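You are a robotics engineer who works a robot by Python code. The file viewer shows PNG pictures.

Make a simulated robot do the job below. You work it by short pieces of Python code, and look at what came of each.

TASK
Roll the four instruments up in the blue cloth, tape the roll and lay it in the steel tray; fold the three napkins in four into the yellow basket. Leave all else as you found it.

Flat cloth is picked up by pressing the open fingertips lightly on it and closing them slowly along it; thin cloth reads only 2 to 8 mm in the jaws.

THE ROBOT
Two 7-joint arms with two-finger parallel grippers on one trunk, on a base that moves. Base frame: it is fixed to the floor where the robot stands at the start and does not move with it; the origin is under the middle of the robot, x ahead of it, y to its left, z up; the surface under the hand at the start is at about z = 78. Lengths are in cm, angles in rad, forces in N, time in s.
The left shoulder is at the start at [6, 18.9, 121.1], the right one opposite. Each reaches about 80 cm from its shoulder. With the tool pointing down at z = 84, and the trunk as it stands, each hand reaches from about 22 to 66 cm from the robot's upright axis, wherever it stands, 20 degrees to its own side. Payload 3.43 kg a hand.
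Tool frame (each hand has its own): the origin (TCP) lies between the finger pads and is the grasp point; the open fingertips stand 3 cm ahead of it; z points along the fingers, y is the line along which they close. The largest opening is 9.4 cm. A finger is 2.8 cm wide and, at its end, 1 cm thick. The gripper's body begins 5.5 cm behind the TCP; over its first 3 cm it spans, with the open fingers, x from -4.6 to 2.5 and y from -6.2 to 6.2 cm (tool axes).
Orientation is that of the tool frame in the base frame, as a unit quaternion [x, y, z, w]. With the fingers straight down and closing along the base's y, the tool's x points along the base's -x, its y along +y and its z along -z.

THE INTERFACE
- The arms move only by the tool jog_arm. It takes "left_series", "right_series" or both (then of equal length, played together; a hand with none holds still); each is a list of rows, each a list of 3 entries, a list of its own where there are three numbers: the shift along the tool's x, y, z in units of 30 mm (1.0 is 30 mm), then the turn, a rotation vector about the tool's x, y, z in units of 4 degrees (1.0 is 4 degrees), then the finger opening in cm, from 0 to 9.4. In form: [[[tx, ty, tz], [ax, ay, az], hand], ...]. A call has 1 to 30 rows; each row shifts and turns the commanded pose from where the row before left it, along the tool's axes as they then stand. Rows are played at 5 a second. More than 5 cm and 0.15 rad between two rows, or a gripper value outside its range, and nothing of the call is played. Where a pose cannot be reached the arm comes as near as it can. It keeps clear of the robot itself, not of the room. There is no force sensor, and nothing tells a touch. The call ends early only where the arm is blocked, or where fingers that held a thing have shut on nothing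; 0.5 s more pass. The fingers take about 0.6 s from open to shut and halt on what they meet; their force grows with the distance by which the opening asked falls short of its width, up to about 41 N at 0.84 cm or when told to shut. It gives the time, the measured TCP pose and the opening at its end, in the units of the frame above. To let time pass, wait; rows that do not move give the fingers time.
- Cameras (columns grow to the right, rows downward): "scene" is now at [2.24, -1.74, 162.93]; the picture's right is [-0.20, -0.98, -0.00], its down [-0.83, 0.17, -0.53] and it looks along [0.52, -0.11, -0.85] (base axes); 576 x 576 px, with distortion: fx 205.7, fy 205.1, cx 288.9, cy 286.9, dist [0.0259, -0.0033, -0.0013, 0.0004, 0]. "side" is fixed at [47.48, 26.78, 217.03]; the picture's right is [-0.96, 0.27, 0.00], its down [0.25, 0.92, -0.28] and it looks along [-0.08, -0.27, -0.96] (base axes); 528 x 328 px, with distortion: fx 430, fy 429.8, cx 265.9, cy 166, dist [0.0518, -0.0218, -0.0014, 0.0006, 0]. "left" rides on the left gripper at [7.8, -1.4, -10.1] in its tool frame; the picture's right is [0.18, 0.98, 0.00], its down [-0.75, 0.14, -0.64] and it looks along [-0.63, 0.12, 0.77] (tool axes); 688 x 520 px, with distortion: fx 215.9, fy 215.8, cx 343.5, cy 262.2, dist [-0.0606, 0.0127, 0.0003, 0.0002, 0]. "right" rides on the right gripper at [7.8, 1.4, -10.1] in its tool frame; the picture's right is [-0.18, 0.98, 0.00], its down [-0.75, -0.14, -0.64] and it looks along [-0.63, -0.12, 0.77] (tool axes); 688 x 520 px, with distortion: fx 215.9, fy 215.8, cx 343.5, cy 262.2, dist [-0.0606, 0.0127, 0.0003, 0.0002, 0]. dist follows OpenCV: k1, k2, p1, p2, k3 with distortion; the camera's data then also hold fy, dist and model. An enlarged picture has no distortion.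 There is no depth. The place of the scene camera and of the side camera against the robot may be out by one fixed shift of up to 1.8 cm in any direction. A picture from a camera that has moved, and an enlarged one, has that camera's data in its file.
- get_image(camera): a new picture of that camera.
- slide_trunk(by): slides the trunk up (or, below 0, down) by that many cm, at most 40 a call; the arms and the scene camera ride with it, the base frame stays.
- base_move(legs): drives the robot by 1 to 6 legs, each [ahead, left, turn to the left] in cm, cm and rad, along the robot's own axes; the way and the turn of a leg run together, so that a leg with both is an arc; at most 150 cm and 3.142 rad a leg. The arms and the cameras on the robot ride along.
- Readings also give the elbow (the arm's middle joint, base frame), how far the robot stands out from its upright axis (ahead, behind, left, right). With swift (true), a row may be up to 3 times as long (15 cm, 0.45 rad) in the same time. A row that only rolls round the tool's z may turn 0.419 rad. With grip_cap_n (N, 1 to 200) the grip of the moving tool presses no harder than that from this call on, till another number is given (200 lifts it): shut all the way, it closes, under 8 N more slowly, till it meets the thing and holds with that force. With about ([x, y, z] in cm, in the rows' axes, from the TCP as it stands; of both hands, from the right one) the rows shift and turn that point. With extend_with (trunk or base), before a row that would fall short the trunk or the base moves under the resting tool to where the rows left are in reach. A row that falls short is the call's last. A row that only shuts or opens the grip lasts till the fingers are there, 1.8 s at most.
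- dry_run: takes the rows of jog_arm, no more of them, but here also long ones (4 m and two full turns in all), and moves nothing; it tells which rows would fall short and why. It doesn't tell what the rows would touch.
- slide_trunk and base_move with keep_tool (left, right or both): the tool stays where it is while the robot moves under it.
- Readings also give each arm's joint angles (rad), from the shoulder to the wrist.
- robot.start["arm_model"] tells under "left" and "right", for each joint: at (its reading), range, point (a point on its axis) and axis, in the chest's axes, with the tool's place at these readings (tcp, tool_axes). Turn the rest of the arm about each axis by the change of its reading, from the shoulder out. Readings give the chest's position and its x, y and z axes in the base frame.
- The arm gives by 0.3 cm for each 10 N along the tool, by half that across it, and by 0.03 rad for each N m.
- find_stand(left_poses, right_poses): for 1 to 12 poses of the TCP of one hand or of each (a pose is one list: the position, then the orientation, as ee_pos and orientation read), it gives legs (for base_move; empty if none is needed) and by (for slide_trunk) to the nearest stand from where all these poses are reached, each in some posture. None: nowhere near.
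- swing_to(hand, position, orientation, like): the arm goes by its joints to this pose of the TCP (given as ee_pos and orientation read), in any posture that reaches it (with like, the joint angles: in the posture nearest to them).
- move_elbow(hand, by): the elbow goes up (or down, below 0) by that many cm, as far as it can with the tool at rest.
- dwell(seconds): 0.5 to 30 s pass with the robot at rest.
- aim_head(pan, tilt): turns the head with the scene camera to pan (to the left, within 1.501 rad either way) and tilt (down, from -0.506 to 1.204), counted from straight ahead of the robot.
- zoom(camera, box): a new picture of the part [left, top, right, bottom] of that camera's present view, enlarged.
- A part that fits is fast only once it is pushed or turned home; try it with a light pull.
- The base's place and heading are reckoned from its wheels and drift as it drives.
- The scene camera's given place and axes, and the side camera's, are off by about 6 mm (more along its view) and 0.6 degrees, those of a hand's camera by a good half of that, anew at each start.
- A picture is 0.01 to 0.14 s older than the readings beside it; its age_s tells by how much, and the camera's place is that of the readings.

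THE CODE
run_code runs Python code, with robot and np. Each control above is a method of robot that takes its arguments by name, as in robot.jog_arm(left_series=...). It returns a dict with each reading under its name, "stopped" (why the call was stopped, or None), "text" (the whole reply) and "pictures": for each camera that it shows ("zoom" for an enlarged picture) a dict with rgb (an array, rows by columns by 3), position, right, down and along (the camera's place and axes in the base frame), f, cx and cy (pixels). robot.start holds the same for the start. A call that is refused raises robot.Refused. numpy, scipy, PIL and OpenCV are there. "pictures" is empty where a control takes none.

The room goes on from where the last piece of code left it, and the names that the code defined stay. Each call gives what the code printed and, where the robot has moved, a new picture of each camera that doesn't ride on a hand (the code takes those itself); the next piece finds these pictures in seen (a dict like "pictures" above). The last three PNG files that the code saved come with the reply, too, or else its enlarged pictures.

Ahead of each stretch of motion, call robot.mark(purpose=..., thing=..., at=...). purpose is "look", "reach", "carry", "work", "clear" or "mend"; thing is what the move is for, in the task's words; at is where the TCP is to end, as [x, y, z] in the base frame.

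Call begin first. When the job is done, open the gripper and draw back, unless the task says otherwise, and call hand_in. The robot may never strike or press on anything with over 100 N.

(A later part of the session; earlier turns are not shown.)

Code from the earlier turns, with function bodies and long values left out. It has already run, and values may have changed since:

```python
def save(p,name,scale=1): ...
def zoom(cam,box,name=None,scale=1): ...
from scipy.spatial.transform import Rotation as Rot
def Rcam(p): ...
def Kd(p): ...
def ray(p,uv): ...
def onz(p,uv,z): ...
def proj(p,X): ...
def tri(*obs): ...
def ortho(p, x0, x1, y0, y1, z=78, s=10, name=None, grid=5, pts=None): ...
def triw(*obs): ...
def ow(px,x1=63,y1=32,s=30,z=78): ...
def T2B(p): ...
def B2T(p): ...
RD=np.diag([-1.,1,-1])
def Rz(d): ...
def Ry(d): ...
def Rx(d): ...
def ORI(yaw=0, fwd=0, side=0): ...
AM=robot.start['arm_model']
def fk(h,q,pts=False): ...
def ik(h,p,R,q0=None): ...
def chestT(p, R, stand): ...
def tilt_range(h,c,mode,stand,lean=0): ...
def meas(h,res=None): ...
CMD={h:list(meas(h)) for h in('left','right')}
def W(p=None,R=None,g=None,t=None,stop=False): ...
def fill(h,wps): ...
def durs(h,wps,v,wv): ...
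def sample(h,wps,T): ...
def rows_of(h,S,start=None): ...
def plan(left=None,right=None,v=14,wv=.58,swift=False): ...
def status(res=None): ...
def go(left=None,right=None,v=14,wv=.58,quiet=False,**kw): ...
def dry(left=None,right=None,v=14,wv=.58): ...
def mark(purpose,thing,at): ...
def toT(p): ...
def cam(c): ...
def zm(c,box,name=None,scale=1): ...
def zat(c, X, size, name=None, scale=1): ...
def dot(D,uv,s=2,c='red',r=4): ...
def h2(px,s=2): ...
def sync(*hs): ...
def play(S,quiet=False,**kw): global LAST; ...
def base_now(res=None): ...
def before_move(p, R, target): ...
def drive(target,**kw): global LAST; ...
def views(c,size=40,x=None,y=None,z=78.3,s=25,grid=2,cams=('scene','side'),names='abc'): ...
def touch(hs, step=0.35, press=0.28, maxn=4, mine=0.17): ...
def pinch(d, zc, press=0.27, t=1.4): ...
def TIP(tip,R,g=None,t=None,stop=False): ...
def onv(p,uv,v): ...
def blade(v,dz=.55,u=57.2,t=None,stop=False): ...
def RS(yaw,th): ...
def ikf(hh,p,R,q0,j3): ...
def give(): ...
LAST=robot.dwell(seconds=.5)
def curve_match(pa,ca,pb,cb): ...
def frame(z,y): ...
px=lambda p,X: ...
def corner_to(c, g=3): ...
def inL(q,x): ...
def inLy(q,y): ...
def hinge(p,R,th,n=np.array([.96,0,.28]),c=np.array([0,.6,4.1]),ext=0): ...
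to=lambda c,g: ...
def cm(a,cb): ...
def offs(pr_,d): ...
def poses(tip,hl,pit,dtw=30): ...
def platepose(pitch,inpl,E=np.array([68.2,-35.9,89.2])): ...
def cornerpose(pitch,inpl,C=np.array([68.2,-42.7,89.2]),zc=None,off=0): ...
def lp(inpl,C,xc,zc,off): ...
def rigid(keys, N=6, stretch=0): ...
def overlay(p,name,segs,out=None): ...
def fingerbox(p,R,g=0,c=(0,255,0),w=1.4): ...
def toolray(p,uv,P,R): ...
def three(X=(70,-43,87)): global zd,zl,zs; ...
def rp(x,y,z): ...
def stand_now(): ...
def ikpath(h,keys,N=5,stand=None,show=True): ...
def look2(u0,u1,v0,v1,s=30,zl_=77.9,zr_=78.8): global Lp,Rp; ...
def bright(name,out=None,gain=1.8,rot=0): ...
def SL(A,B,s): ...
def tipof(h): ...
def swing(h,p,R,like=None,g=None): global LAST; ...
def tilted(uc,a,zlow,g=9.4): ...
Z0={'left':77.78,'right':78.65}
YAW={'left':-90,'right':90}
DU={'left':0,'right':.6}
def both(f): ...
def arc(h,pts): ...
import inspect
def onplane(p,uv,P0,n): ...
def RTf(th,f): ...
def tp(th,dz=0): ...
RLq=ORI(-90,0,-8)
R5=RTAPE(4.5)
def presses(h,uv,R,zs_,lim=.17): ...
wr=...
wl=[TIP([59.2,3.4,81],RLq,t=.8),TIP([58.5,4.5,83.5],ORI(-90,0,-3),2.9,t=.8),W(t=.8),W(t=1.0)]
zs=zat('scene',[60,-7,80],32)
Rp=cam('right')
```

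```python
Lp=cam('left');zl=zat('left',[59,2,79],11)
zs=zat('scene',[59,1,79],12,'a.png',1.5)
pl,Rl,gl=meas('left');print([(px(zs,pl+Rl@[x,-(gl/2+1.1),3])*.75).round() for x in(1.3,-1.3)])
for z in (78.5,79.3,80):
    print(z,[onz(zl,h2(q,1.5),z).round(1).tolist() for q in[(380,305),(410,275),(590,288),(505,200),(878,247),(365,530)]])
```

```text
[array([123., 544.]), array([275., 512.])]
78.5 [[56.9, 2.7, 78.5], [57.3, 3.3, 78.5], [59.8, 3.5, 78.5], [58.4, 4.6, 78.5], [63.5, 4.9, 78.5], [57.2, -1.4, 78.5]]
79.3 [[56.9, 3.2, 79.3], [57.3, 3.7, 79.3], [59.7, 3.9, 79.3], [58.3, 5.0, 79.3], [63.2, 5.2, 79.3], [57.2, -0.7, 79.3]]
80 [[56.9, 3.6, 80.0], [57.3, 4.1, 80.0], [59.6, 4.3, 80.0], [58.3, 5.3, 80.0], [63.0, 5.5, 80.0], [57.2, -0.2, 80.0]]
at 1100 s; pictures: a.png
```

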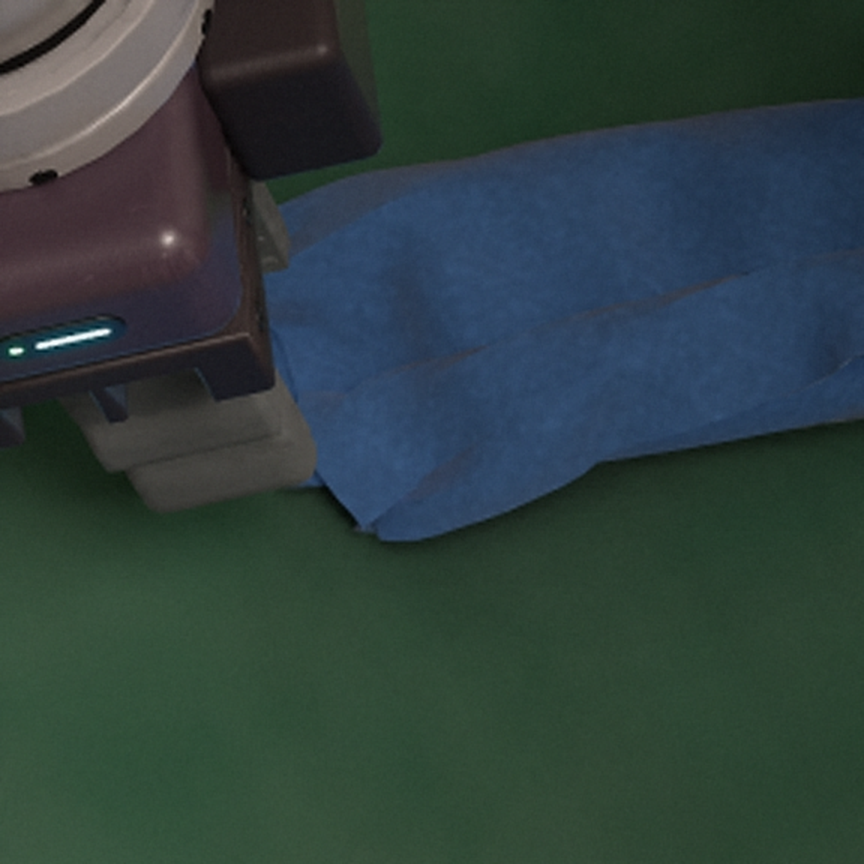

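```python
mark('mend','blue cloth',[54.9,-17.4,81.7])
wl=[TIP([57.0,2.6,81],ORI(-90),1.9,t=.8),TIP([57.0,2.4,78.6],ORI(-90),t=.8),W(t=.2)]
wr=[TIP([54.9,-17.4,81.5],ORI(90),3.0,t=.8),TIP([54.9,-17.4,78.75],ORI(90),t=.8),W(t=.2)]
r_=dry(left=wl,right=wr)
if 'every row' in r_['text']:
    go(left=wl,right=wr)
    zat('left',[57.5,2,79],10,'a.png',1.2);zat('right',[55.5,-17.4,79.5],10,'b.png',1.2)
```

```text
9 rows; every row is in reach
l p [56.93  2.43 81.63] err [-0.07  0.03  0.03] aerr 0.007 g 1.85 q [-0.34  0.74  0.91  1.27  0.02  0.22 -1.24] elb [ 48.   6. 128.]
r p [ 54.94 -17.36  81.76] err [0.04 0.04 0.01] aerr 0.003 g 2.9 q [-0.18  0.9   0.52  1.71  0.81  0.   -2.2 ] elb [ 51. -18. 129.]
t 1102.2 stopped None base [16.59, -6.47, -0.137] chest [16.64, -6.7, 120.76]
at 1102 s; pictures: scene, side, a.png, b.png
```

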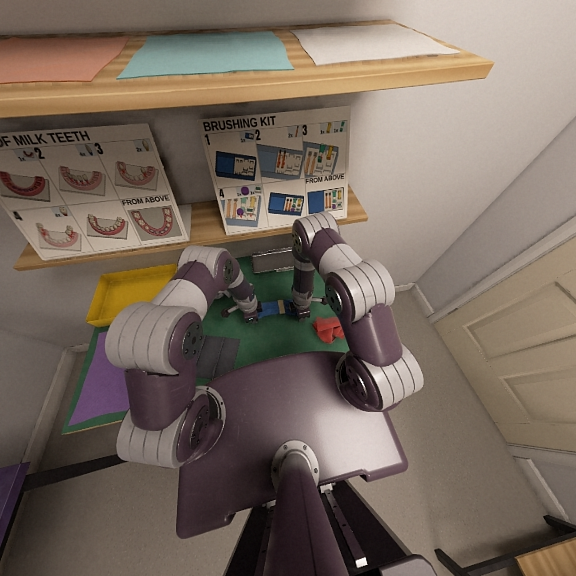

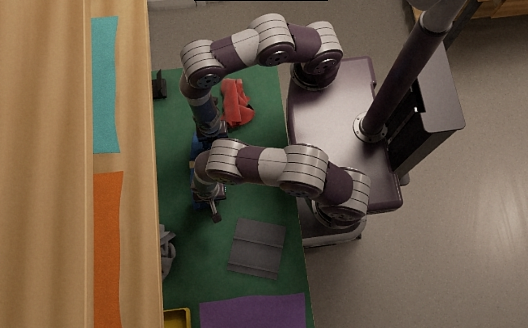

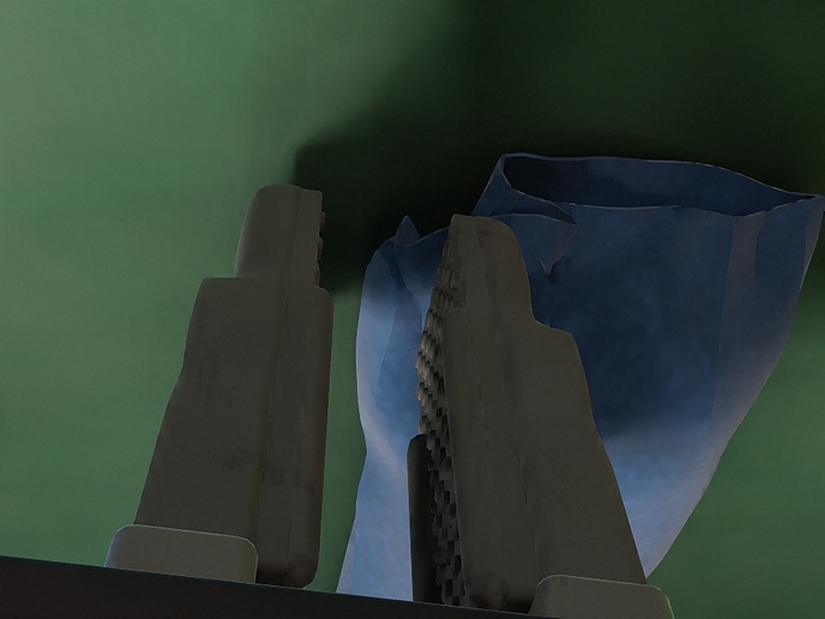

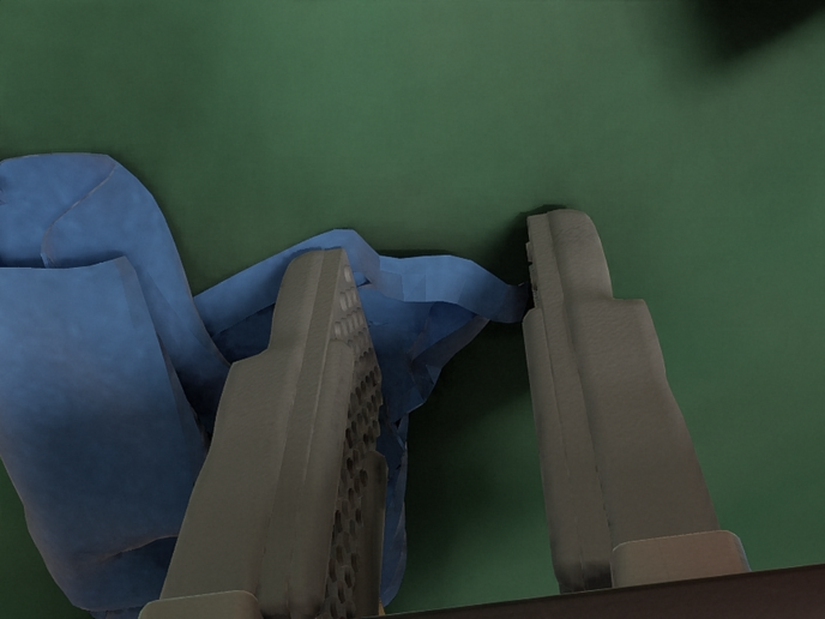

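```python
go(left=[TIP([57.0,2.4,78.0],ORI(-90),t=.6,stop=True),TIP([57.6,2.4,78.0],ORI(-90),.7,t=.8),TIP([57.85,2.4,78.0],ORI(-90),0,t=.4),W(t=.4)],
   right=[TIP([54.9,-17.4,78.5],ORI(90),t=.6,stop=True),TIP([55.6,-17.4,78.5],ORI(90),.9,t=.8),TIP([55.9,-17.4,78.5],ORI(90),0,t=.4),W(t=.4)])
gL,gR=LAST['left_grip_width'],LAST['right_grip_width']
wl=[TIP([58.2,2.9,80.2],ORI(-90),t=.8),TIP([60,3.3,81.2],ORI(-90,-5),t=.6),TIP([61.8,3.4,80.2],ORI(-90,-10),t=.8)]
wr=[TIP([56.8,-17.5,81.2],ORI(90),t=.8),TIP([59.8,-17.6,82.6],ORI(90,-5),t=.6),TIP([62.8,-17.5,81.3],ORI(90,-10),t=.8)]
r_=dry(left=wl,right=wr)
if min(gL,gR)>.08 and 'every row' in r_['text']: go(left=wl,right=wr)
zat('left',[60,2,79],12,'a.png',1.2);zat('right',[60.5,-17,80],12,'b.png',1.2)
zs=zat('scene',[60,-7,80],32);ortho(zs,50,68,-25,11,z=80,s=30,name='c.png',grid=2)
```

```text
l p [57.73  2.39 81.1 ] err [-0.12 -0.01  0.1 ] aerr 0.005 g 0.17 q [-0.34  0.78  0.88  1.24  0.    0.24 -1.24] elb [ 48.   6. 127.]
r p [ 55.74 -17.37  81.65] err [-0.16  0.03  0.15] aerr 0.006 g 0.49 q [-0.18  0.97  0.42  1.75  0.81  0.01 -2.2 ] elb [ 52. -18. 129.]
t 1104.9 stopped None base [16.58, -6.47, -0.137] chest [16.53, -6.65, 120.75]
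11 rows; every row is in reach
l p [62.22  3.4  83.24] err [-0.1   0.    0.09] aerr 0.004 g 0.17 q [-0.26  0.92  0.68  1.07  0.08  0.64 -1.38] elb [ 51.   7. 126.]
r p [ 63.26 -17.5   84.24] err [-0.07 -0.   -0.01] aerr 0.003 g 0.23 q [-0.13  1.31 -0.22  1.69  0.05  0.52 -1.48] elb [ 54. -19. 129.]
t 1107.7 stopped None base [16.59, -6.47, -0.137] chest [16.73, -6.69, 120.47]
at 1108 s; pictures: scene, side, a.png, b.png, c.png
```

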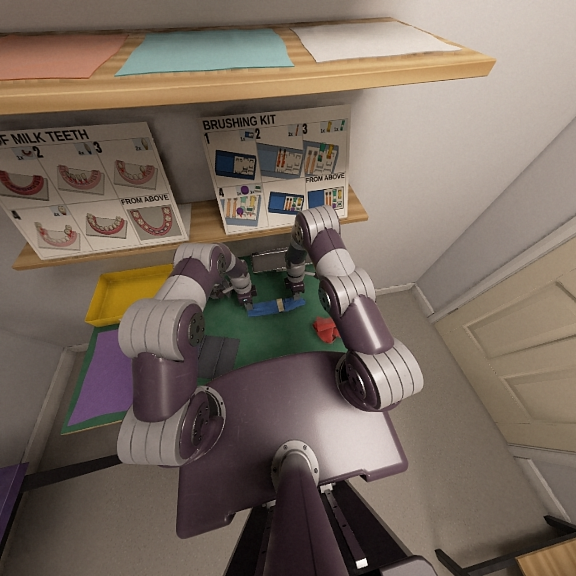

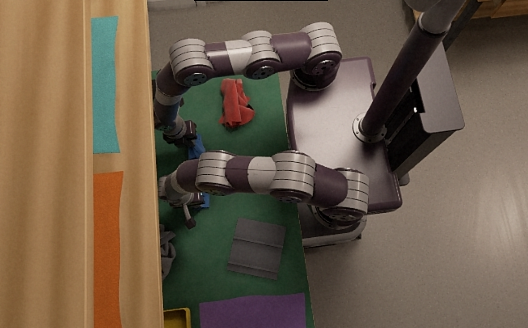

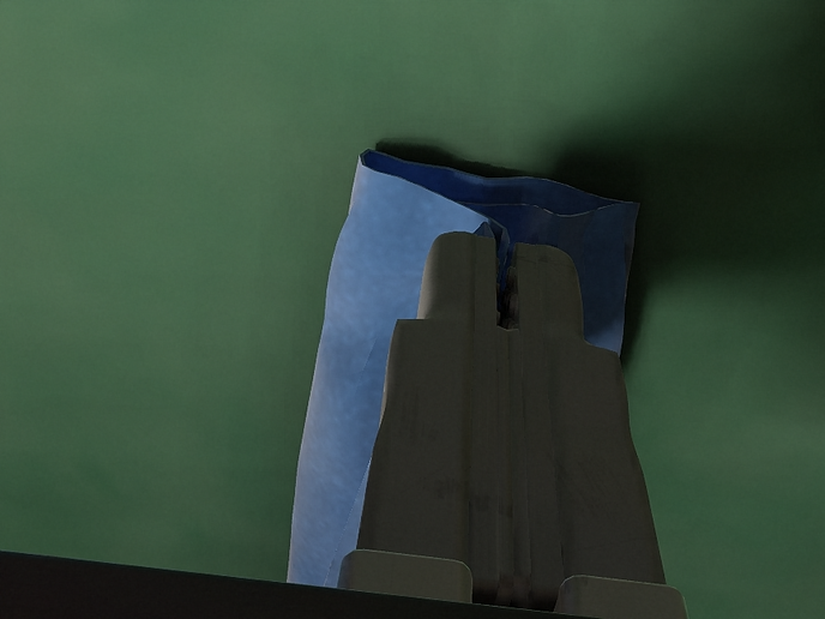

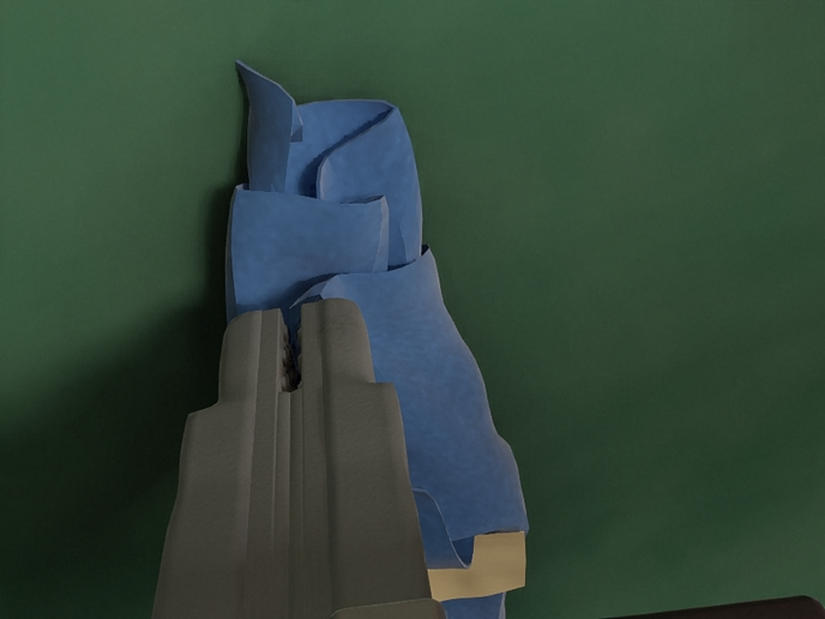

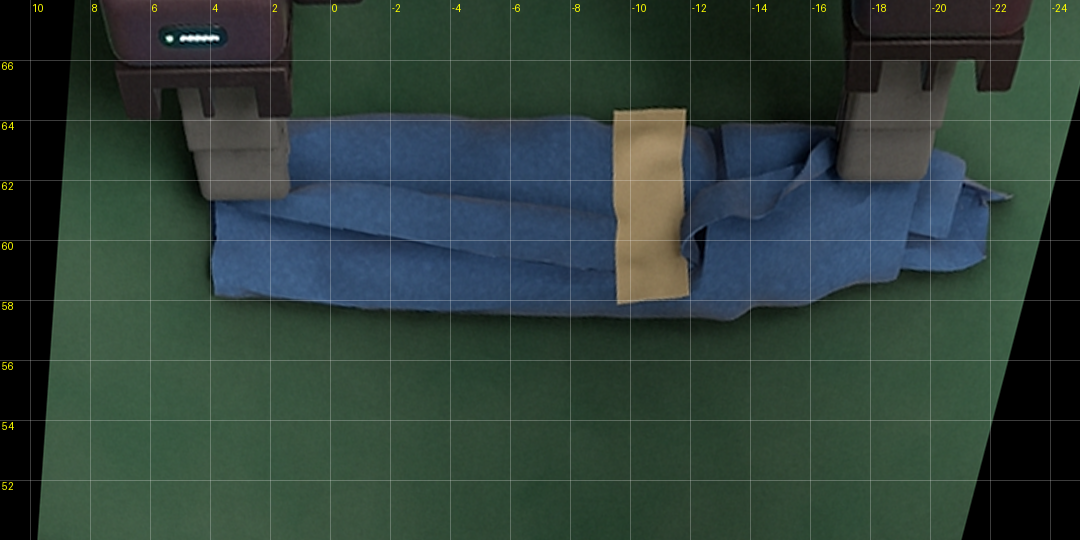

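```python
wl=[TIP([62.9,3.4,79.2],ORI(-90,-10),t=.8,stop=True),W(g=1.6,t=.4),TIP([64.0,3.4,79.3],ORI(-90,-10),t=.6),TIP([63.3,3.3,82.3],ORI(-90,-5),3.5,t=.6),TIP([61.0,3.1,82.0],ORI(-90),6.6,t=.8)]
wr=[TIP([63.4,-17.5,80.3],ORI(90,-10),t=.8,stop=True),W(g=1.6,t=.4),TIP([64.5,-17.5,80.4],ORI(90,-10),t=.6),TIP([63.8,-17.7,83.3],ORI(90,-5),3.5,t=.6),TIP([61.6,-18.0,83.0],ORI(90),6.2,t=.8)]
r_=dry(left=wl,right=wr)
if 'every row' in r_['text']:
    go(left=wl,right=wr)
    Lp=zat('left',[61,2,79],14);ortho(Lp,54,68,-4,8,z=78.5,s=55,name='a.png',grid=1)
    Rp=zat('right',[61.5,-17,80],14);ortho(Rp,54,68,-23,-11,z=79.4,s=55,name='b.png',grid=1)
    zs=zat('scene',[60,-7,80],32);ortho(zs,50,68,-25,11,z=80,s=30,name='c.png',grid=2)
```

```text
16 rows; every row is in reach
l p [60.93  3.05 85.09] err [-0.07 -0.05  0.09] aerr 0.003 g 6.63 q [-0.3   0.71  0.82  1.25  0.01  0.36 -1.29] elb [ 48.   7. 130.]
r p [ 61.61 -17.93  86.05] err [0.01 0.07 0.05] aerr 0.004 g 6.24 q [-0.14  1.15 -0.15  1.93  0.01  0.2  -1.44] elb [ 53. -19. 133.]
t 1121.1 stopped None base [16.59, -6.47, -0.137] chest [16.69, -6.69, 120.46]
at 1121 s; pictures: scene, side, a.png, b.png, c.png
```

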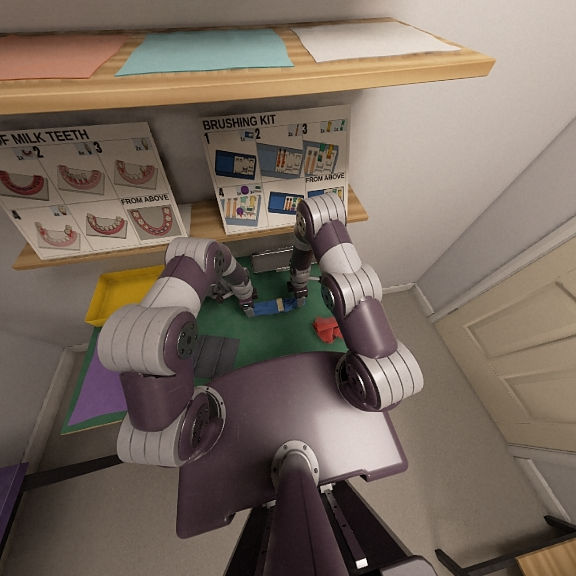

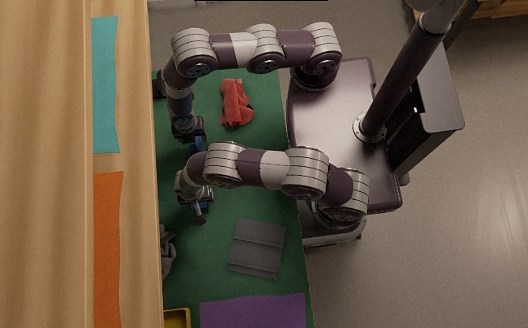

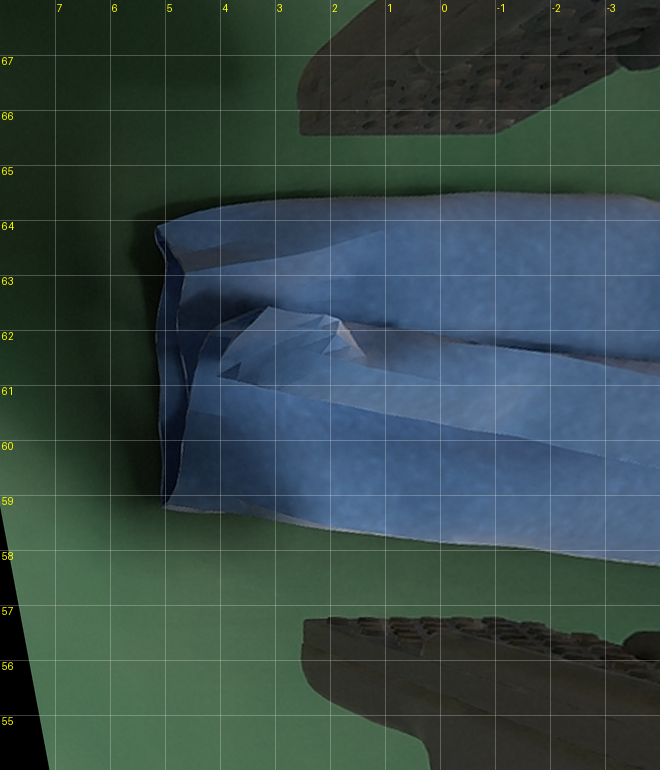

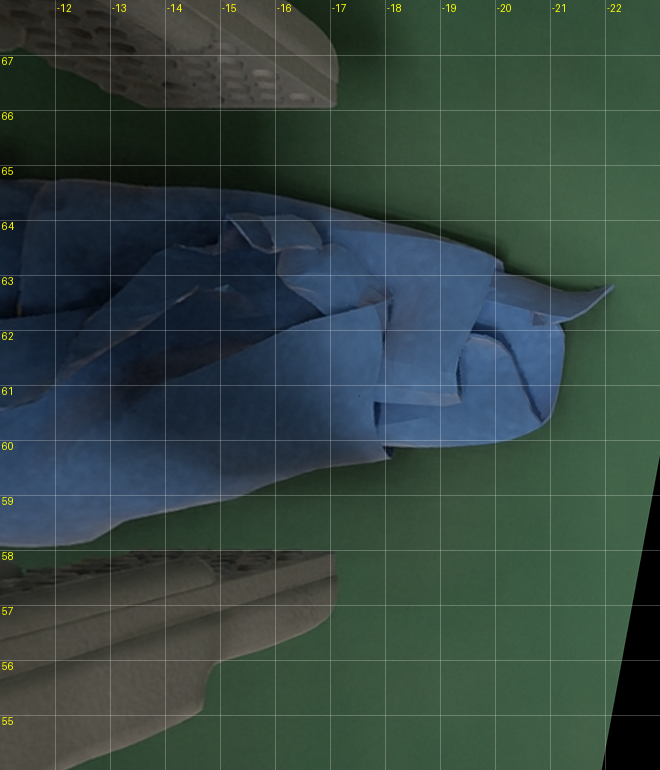

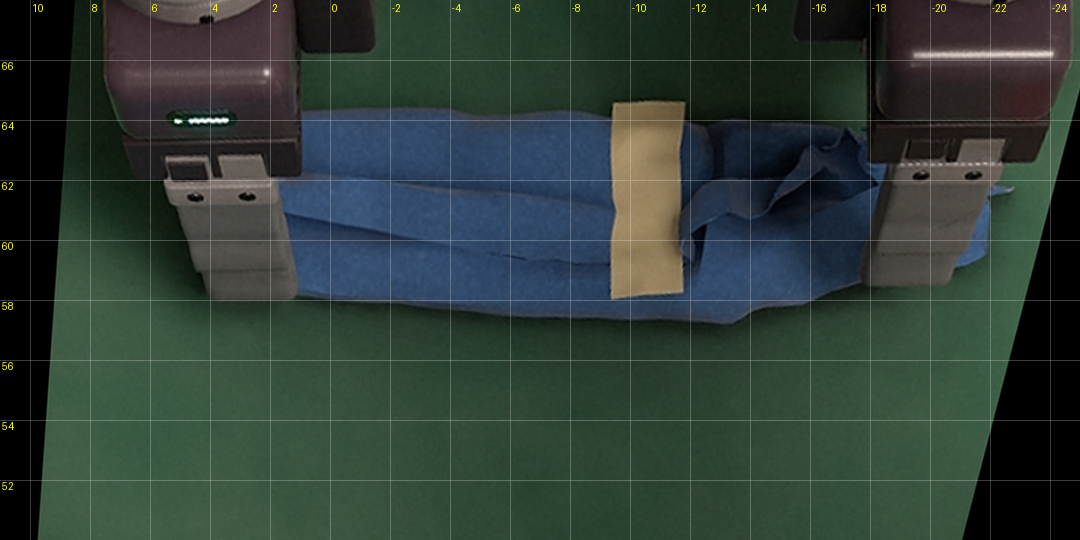

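```python
mark('reach','blue cloth roll',[61.4,3.4,80.9])
go(left=[TIP([61.4,3.4,80.5],ORI(-90),6.6,t=.6),TIP([61.4,3.4,77.95],ORI(-90),t=.8,stop=True),TIP([61.25,3.4,77.95],ORI(-90),1.5,t=1.4)],
   right=[TIP([61.9,-17.9,81.4],ORI(90),6.0,t=.6),TIP([61.9,-17.9,78.7],ORI(90),t=.8,stop=True),TIP([61.85,-17.9,78.7],ORI(90),1.5,t=1.4)])
zat('left',[61,2,79],12,'a.png',1.2);zat('right',[61.5,-17,80],12,'b.png',1.2)
zs=zat('scene',[60,-7,80],32,'c.png',1.5)
```

```text
l p [61.25  3.41 81.04] err [0.   0.01 0.09] aerr 0.006 g 1.45 q [-0.29  0.85  0.81  1.16 -0.01  0.32 -1.27] elb [ 50.   7. 126.]
r p [ 61.84 -17.84  81.73] err [-0.01  0.06  0.03] aerr 0.002 g 1.49 q [-0.14  1.27 -0.12  1.83  0.01  0.16 -1.44] elb [ 54. -19. 128.]
t 1130.4 stopped None base [16.59, -6.47, -0.137] chest [16.7, -6.69, 120.47]
at 1130 s; pictures: scene, side, a.png, b.png, c.png
```

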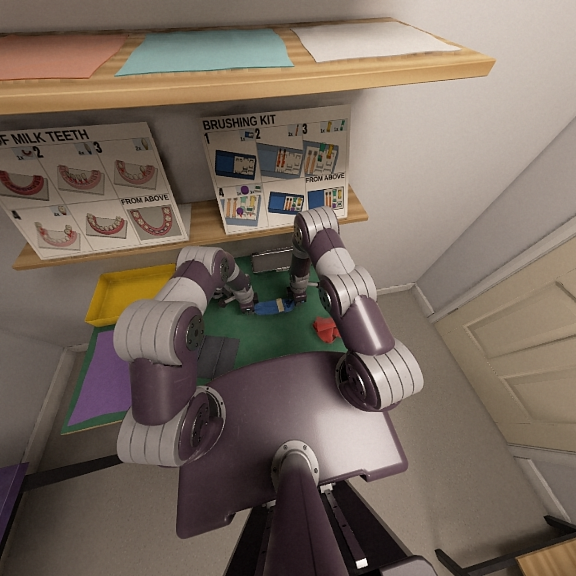

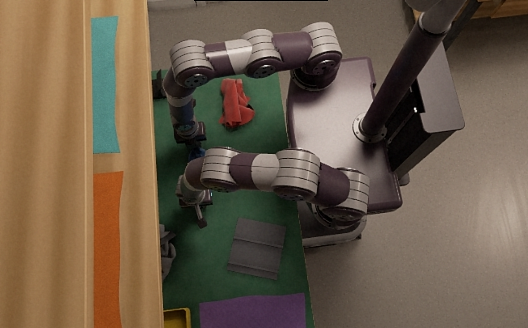

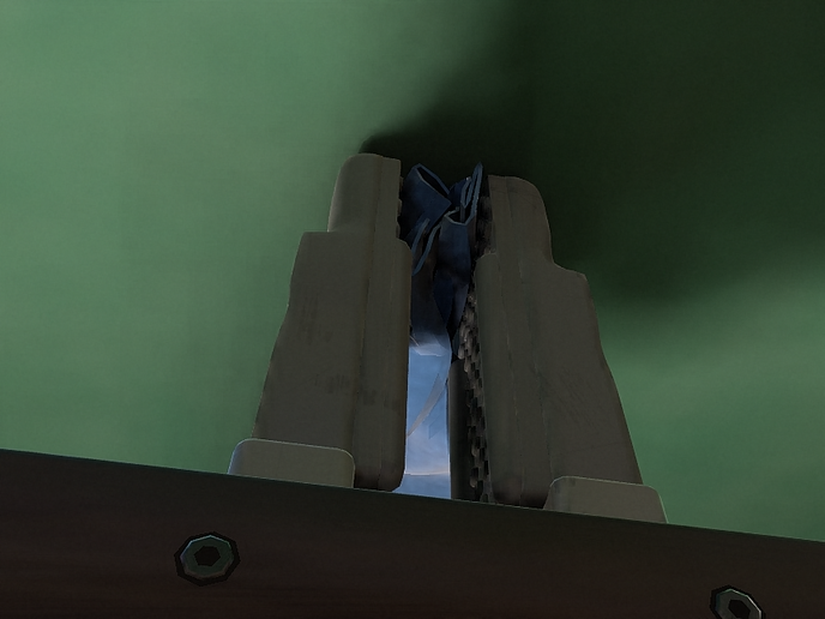

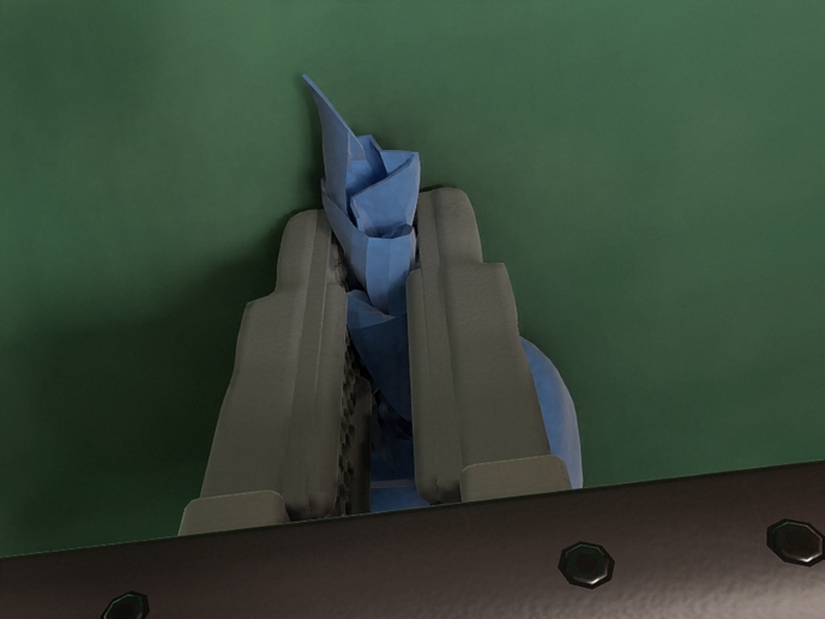

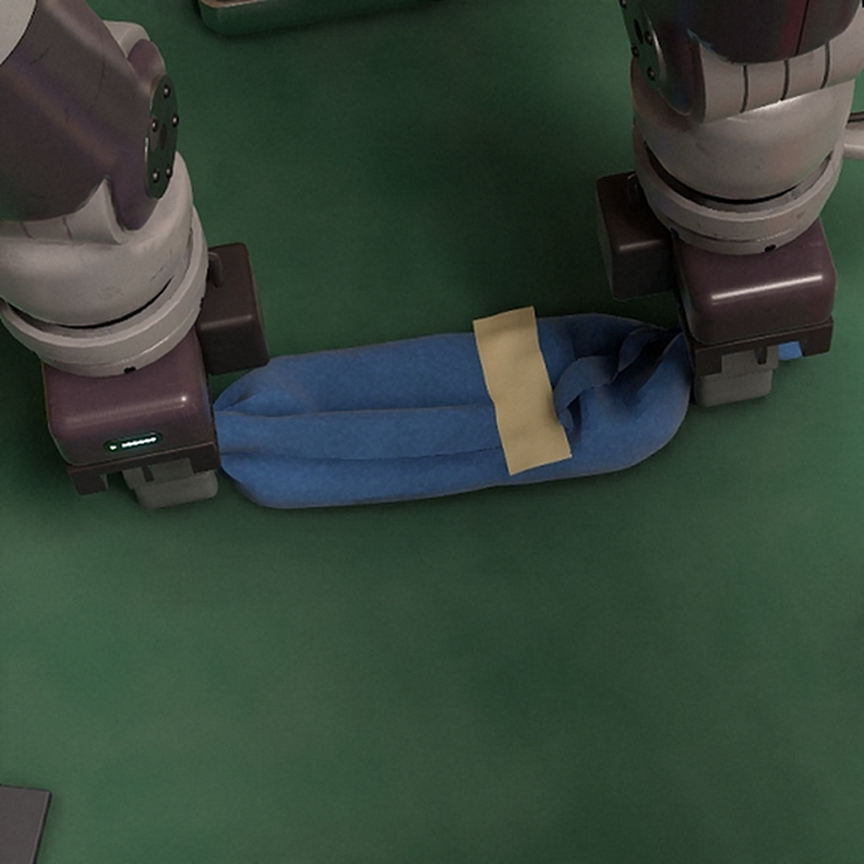

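```python
go(left=[W(g=0,t=.6),W(t=.4)],right=[W(g=0,t=.6),W(t=.4)])
zs=zat('scene',[86,-17,80],50);ortho(zs,66,98,-48,8,z=81.0,s=20,name='a.png',grid=2)
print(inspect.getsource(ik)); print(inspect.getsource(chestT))
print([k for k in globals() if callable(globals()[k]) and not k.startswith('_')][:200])
```

```text
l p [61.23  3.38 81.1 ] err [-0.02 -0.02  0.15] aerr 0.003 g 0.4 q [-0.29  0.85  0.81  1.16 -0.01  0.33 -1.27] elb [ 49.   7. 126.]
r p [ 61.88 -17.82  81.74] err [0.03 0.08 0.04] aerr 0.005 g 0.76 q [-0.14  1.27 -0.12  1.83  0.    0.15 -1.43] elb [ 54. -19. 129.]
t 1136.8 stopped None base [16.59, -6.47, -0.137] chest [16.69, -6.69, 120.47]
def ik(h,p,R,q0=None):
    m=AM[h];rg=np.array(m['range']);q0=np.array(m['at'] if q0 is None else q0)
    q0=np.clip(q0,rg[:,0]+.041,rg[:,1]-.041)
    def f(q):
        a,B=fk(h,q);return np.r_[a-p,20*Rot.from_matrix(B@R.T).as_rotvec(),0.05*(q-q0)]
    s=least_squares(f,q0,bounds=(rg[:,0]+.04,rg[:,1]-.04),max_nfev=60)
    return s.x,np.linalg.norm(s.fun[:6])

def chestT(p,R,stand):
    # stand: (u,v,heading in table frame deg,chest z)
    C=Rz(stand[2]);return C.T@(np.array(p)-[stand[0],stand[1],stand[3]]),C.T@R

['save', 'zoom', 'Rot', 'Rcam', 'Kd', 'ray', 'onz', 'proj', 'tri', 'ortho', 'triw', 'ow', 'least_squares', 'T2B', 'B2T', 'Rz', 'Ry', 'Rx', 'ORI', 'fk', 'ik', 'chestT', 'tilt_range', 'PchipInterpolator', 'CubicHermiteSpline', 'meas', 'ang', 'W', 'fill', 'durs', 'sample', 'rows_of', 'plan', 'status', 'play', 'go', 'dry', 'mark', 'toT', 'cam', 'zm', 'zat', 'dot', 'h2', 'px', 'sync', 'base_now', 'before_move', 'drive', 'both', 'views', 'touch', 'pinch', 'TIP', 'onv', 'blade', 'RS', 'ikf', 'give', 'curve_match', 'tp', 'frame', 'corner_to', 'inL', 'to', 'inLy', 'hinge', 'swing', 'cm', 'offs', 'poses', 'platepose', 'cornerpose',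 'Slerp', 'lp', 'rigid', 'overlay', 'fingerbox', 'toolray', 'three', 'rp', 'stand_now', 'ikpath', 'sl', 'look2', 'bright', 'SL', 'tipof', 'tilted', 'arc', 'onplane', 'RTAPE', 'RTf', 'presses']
at 1137 s; pictures: scene, side, a.png
```

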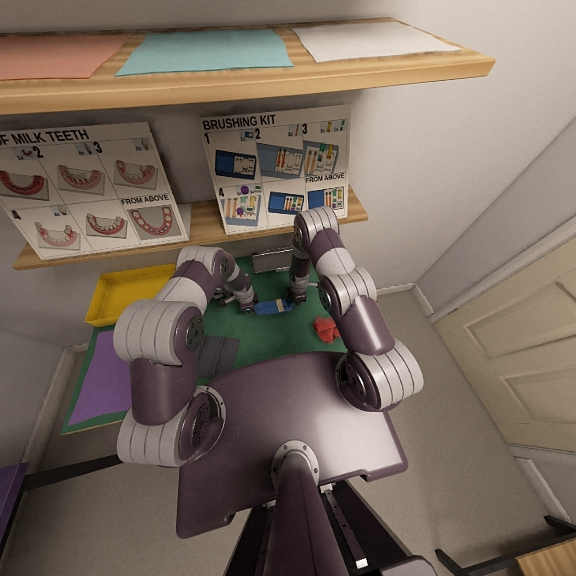

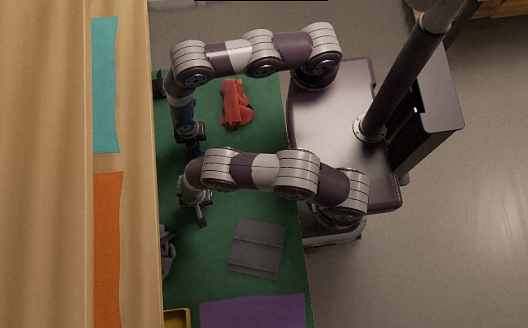

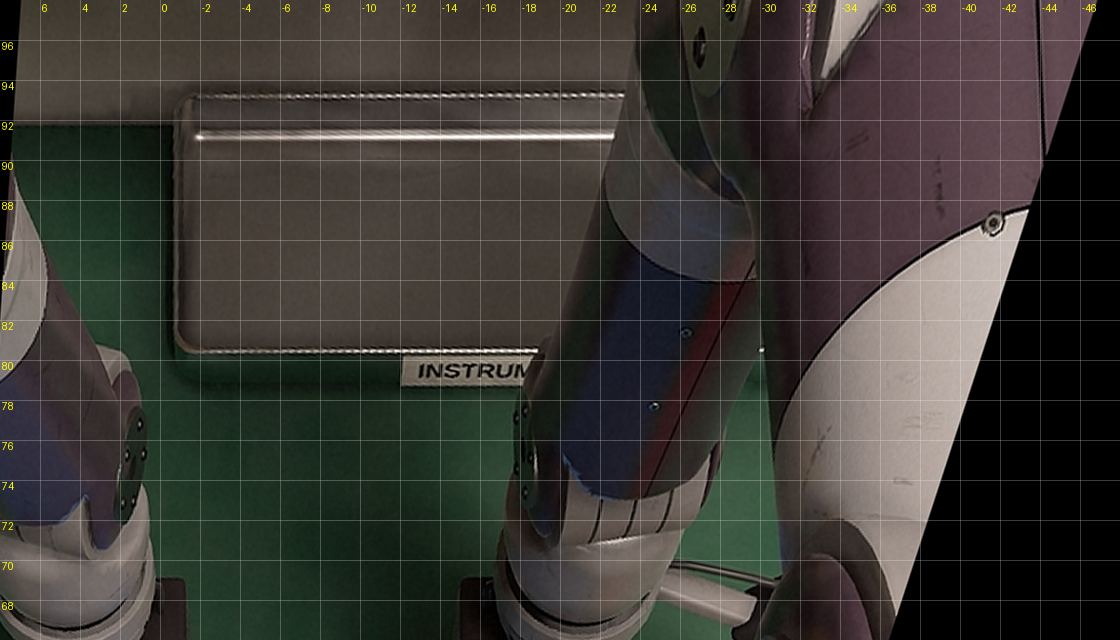

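```python
def jpts(h,q,stand):
    m=AM[h];R=np.eye(3);t=np.zeros(3);out=[]
    for i in range(7):
        P=np.array(m['point'][i]);a=np.array(m['axis'][i]);out.append(R@P+t)
        Ri=Rot.from_rotvec(a*(q[i]-m['at'][i])).as_matrix();t=R@(P-Ri@P)+t;R=R@Ri
    C=Rz(stand[2]);return np.array([C@o+[stand[0],stand[1],stand[3]] for o in out])
print(jpts('right',np.array(LAST['right_joint angles']),stand_now()).round(1))
def shelf_clear(J,tcp):
    pts=[a+(b-a)*s for a,b in[(J[3],J[5]),(J[5],tcp)] for s in np.linspace(0,1,15)]
    d=[np.hypot(max(73.6-p[0],0),max(109.5-p[2],0,p[2]-112)) for p in pts];return min(d)
def carry_keys(h):
    v0,v1={'left':(3.4,-4.9),'right':(-17.9,-26.15)}[h];out=[]
    for u,dz,a,k,sd in[(61.8,4,4,.15,0),(66,7.5,18,.5,-3),(75,7.8,36,.9,-9),(83,7.0,45,1,-12),(86.8,4.5,45,1,-12),(87,1.8,45,1,-12)]:
        out.append(TIP([u+DU[h],v0+(v1-v0)*k,Z0[h]+dz],ORI(YAW[h],a,sd if h=='right' else 0)))
    return out
for bu in (17.3,21,24):
    st=(bu,-4.1,0,120.5)
    for h in('left','right'):
        q=np.array(LAST[h+'_joint angles']);o=[]
        for w in carry_keys(h):
            q,e=ik(h,*chestT(w['p'],w['R'],st),q);J=jpts(h,q,st);o.append((round(e,1),round(shelf_clear(J,w['p']),1)))
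        print(bu,h,o,q.round(2),J[3].round(0),J[5].round(0),(w['p']+w['R']@[7.8,1.4 if h=='right' else -1.4,-10.1]).round(1))
```

```text
[[ 23.2 -22.9 110.5]
 [ 23.2 -22.9 120.5]
 [ 38.1 -20.8 125.3]
 [ 53.9 -18.6 128.6]
 [ 58.6 -17.9 120.6]
 [ 61.5 -17.5 102.5]
 [ 61.6 -17.5  95.5]]
17.3 left [(np.float64(0.0), np.float64(14.1)), (np.float64(0.0), np.float64(14.7)), (np.float64(0.0), np.float64(12.9)), (np.float64(0.0), np.float64(10.9)), (np.float64(0.0), np.float64(10.8)), (np.float64(0.0), np.float64(12.9))] [-0.4   1.53  0.56  0.15 -1.08  0.31 -0.23] [ 49.   4. 110.] [70. -5. 96.] [76.7  2.9 87.9]
17.3 right [(np.float64(0.0), np.float64(13.3)), (np.float64(0.0), np.float64(13.9)), (np.float64(0.0), np.float64(12.1)), (np.float64(0.0), np.float64(9.3)), (np.float64(0.0), np.float64(8.1)), (np.float64(0.0), np.float64(9.6))] [-0.    1.64 -0.24  1.26  0.47 -0.34 -2.16] [ 55. -23. 119.] [ 71. -23.  97.] [ 77.3 -32.1  90.2]
21 left [(np.float64(0.0), np.float64(14.1)), (np.float64(0.0), np.float64(14.7)), (np.float64(0.0), np.float64(12.9)), (np.float64(0.0), np.float64(10.9)), (np.float64(0.0), np.float64(10.5)), (np.float64(0.0), np.float64(12.4))] [-0.43  1.31  0.93  0.09 -1.31  0.31  0.04] [ 50.   4. 112.] [70. -5. 96.] [76.7  2.9 87.9]
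21 right [(np.float64(0.0), np.float64(13.2)), (np.float64(0.0), np.float64(13.9)), (np.float64(0.0), np.float64(12.1)), (np.float64(0.0), np.float64(8.8)), (np.float64(0.0), np.float64(7.0)), (np.float64(0.0), np.float64(8.0))] [-0.01  1.56 -0.22  1.48  0.33 -0.49 -2.01] [ 59. -23. 121.] [ 71. -23.  97.] [ 77.3 -32.1  90.2]
24 left [(np.float64(0.0), np.float64(14.1)), (np.float64(0.0), np.float64(14.7)), (np.float64(0.0), np.float64(12.9)), (np.float64(0.0), np.float64(10.8)), (np.float64(0.0), np.float64(10.0)), (np.float64(0.0), np.float64(11.7))] [-0.45  1.16  1.09  0.19 -1.63  0.32  0.39] [ 52.   4. 114.] [70. -5. 96.] [76.7  2.9 87.9]
24 right [(np.float64(0.0), np.float64(13.0)), (np.float64(0.0), np.float64(13.9)), (np.float64(0.0), np.float64(12.1)), (np.float64(0.0), np.float64(8.1)), (np.float64(0.0), np.float64(6.1)), (np.float64(0.0), np.float64(6.8))] [-0.01  1.47 -0.13  1.58  0.27 -0.6  -1.94] [ 62. -23. 122.] [ 71. -23.  97.] [ 77.3 -32.1  90.2]
at 1137 s; pictures: none, as the robot has not moved
```

```python
def ck(h,pts):
    v0,v1={'left':(3.4,-4.9),'right':(-17.9,-26.15)}[h]
    return [TIP([u+DU[h],v0+(v1-v0)*k,Z0[h]+dz],ORI(YAW[h],a,sd if h=='right' else 0),t=t) for u,dz,a,k,sd,t in pts]
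P1=[(61.4,2,1,0.02,0,.8),(62.5,5,7,.15,0,.8),(66.5,7.8,20,.5,-3,1.2),(74,8.2,38,.9,-9,1.4)]
P2=[(82.5,7.4,48,1,-12,1.4),(86.5,5.0,48,1,-12,.8),(86.8,2.0,48,1,-12,1.0)]
r_=dry(**both(lambda h:ck(h,P1+P2)))
if 'every row' in r_['text']:
    mark('carry','blue cloth roll',[84.6,-4.9,81.8])
    go(**both(lambda h:ck(h,P1)))
    zs=zat('scene',[78,-15,83],44,'a.png',1.5)
    zl=zm('left',[180,60,520,380],'b.png',1.3);zr=zm('right',[180,60,520,380],'c.png',1.3)
```

```text
37 rows; every row is in reach
l p [72.13 -4.13 88.44] err [-0.02 -0.06  0.1 ] aerr 0.003 g 0.36 q [-0.48  0.56  1.58  0.27 -1.17  0.31 -0.03] elb [ 41.   5. 122.]
r p [ 72.78 -24.85  89.19] err [0.02 0.1  0.01] aerr 0.001 g 0.69 q [-0.03  0.35  1.67  0.49 -1.87  0.15  0.22] elb [ 41. -23. 125.]
t 1142.2 stopped None base [16.59, -6.47, -0.137] chest [16.64, -6.75, 120.37]
at 1144 s; pictures: scene, side, a.png, b.png, c.png
```

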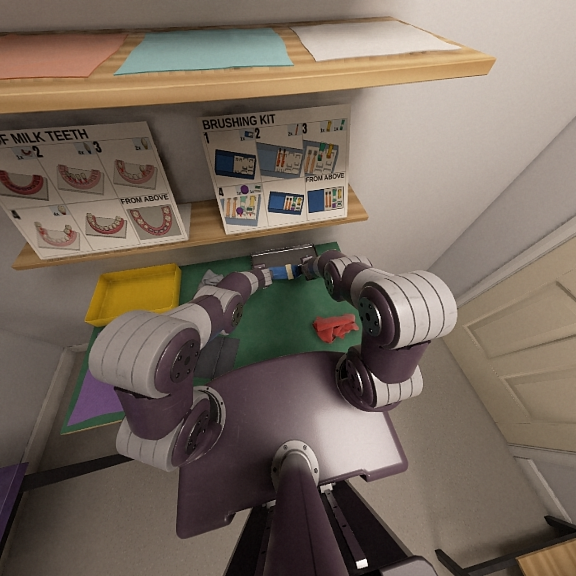

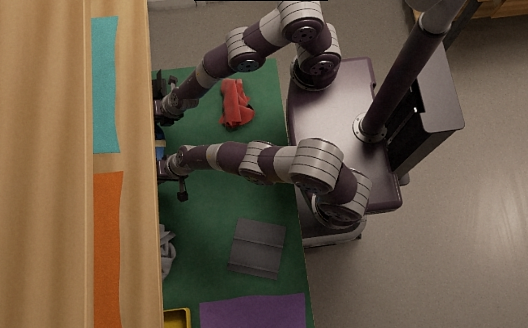

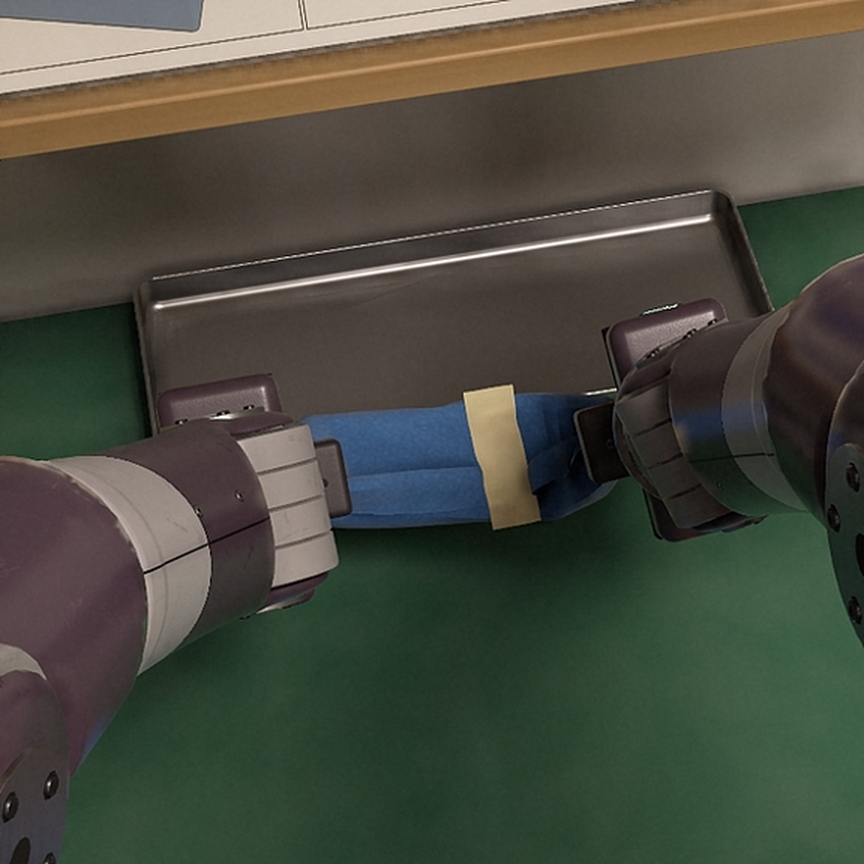

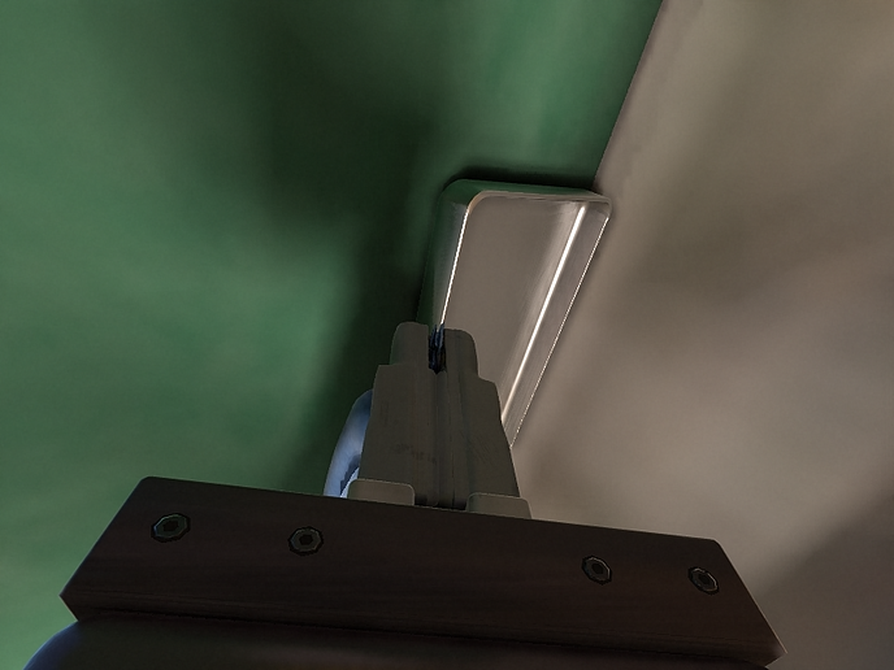

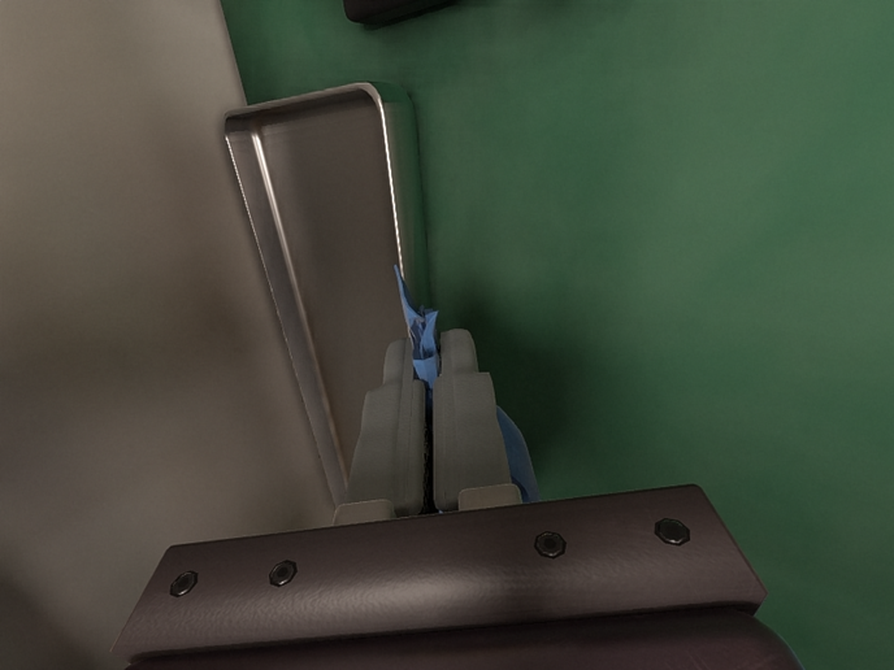

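```python
print([onz(zl,h2(q,1.3),80.9).round(1).tolist() for q in[(474,196),(610,202),(520,194)]],[onz(zr,h2(q,1.3),81.5).round(1).tolist() for q in[(378,88),(226,113),(300,100)]])
r_=dry(**both(lambda h:ck(h,P2)))
if 'every row' in r_['text']:
    go(**both(lambda h:ck(h,P2[:2])))
    for h in('left','right'):
        J=jpts(h,np.array(LAST[h+'_joint angles']),stand_now());print(h,shelf_clear(J,CMD[h][0]))
    zs=zat('scene',[85,-15,82],44,'a.png',1.5)
    zl=zm('left',[180,60,520,380],'b.png',1.3);zr=zm('right',[180,60,520,380],'c.png',1.3)
```

```text
[[79.4, -0.1, 80.9], [90.5, -0.1, 80.9], [82.4, 0.1, 80.9]] [[80.9, -33.8, 81.5], [92.9, -34.2, 81.5], [86.1, -34.0, 81.5]]
16 rows; every row is in reach
l p [84.3  -4.96 84.93] err [ 0.03 -0.06  0.14] aerr 0.006 g 0.36 q [-0.4   1.25  0.76  0.34 -1.57  0.3   0.28] elb [ 49.   4. 115.]
r p [ 84.9  -25.66  85.61] err [ 0.03  0.07 -0.  ] aerr 0.002 g 0.69 q [-0.01  1.05  1.06  0.3  -2.25  0.19  0.54] elb [ 49. -23. 117.]
t 1150.9 stopped None base [16.59, -6.47, -0.137] chest [16.74, -6.78, 120.24]
left 11.24243004026864
right 10.40874593845406
at 1152 s; pictures: scene, side, a.png, b.png, c.png
```

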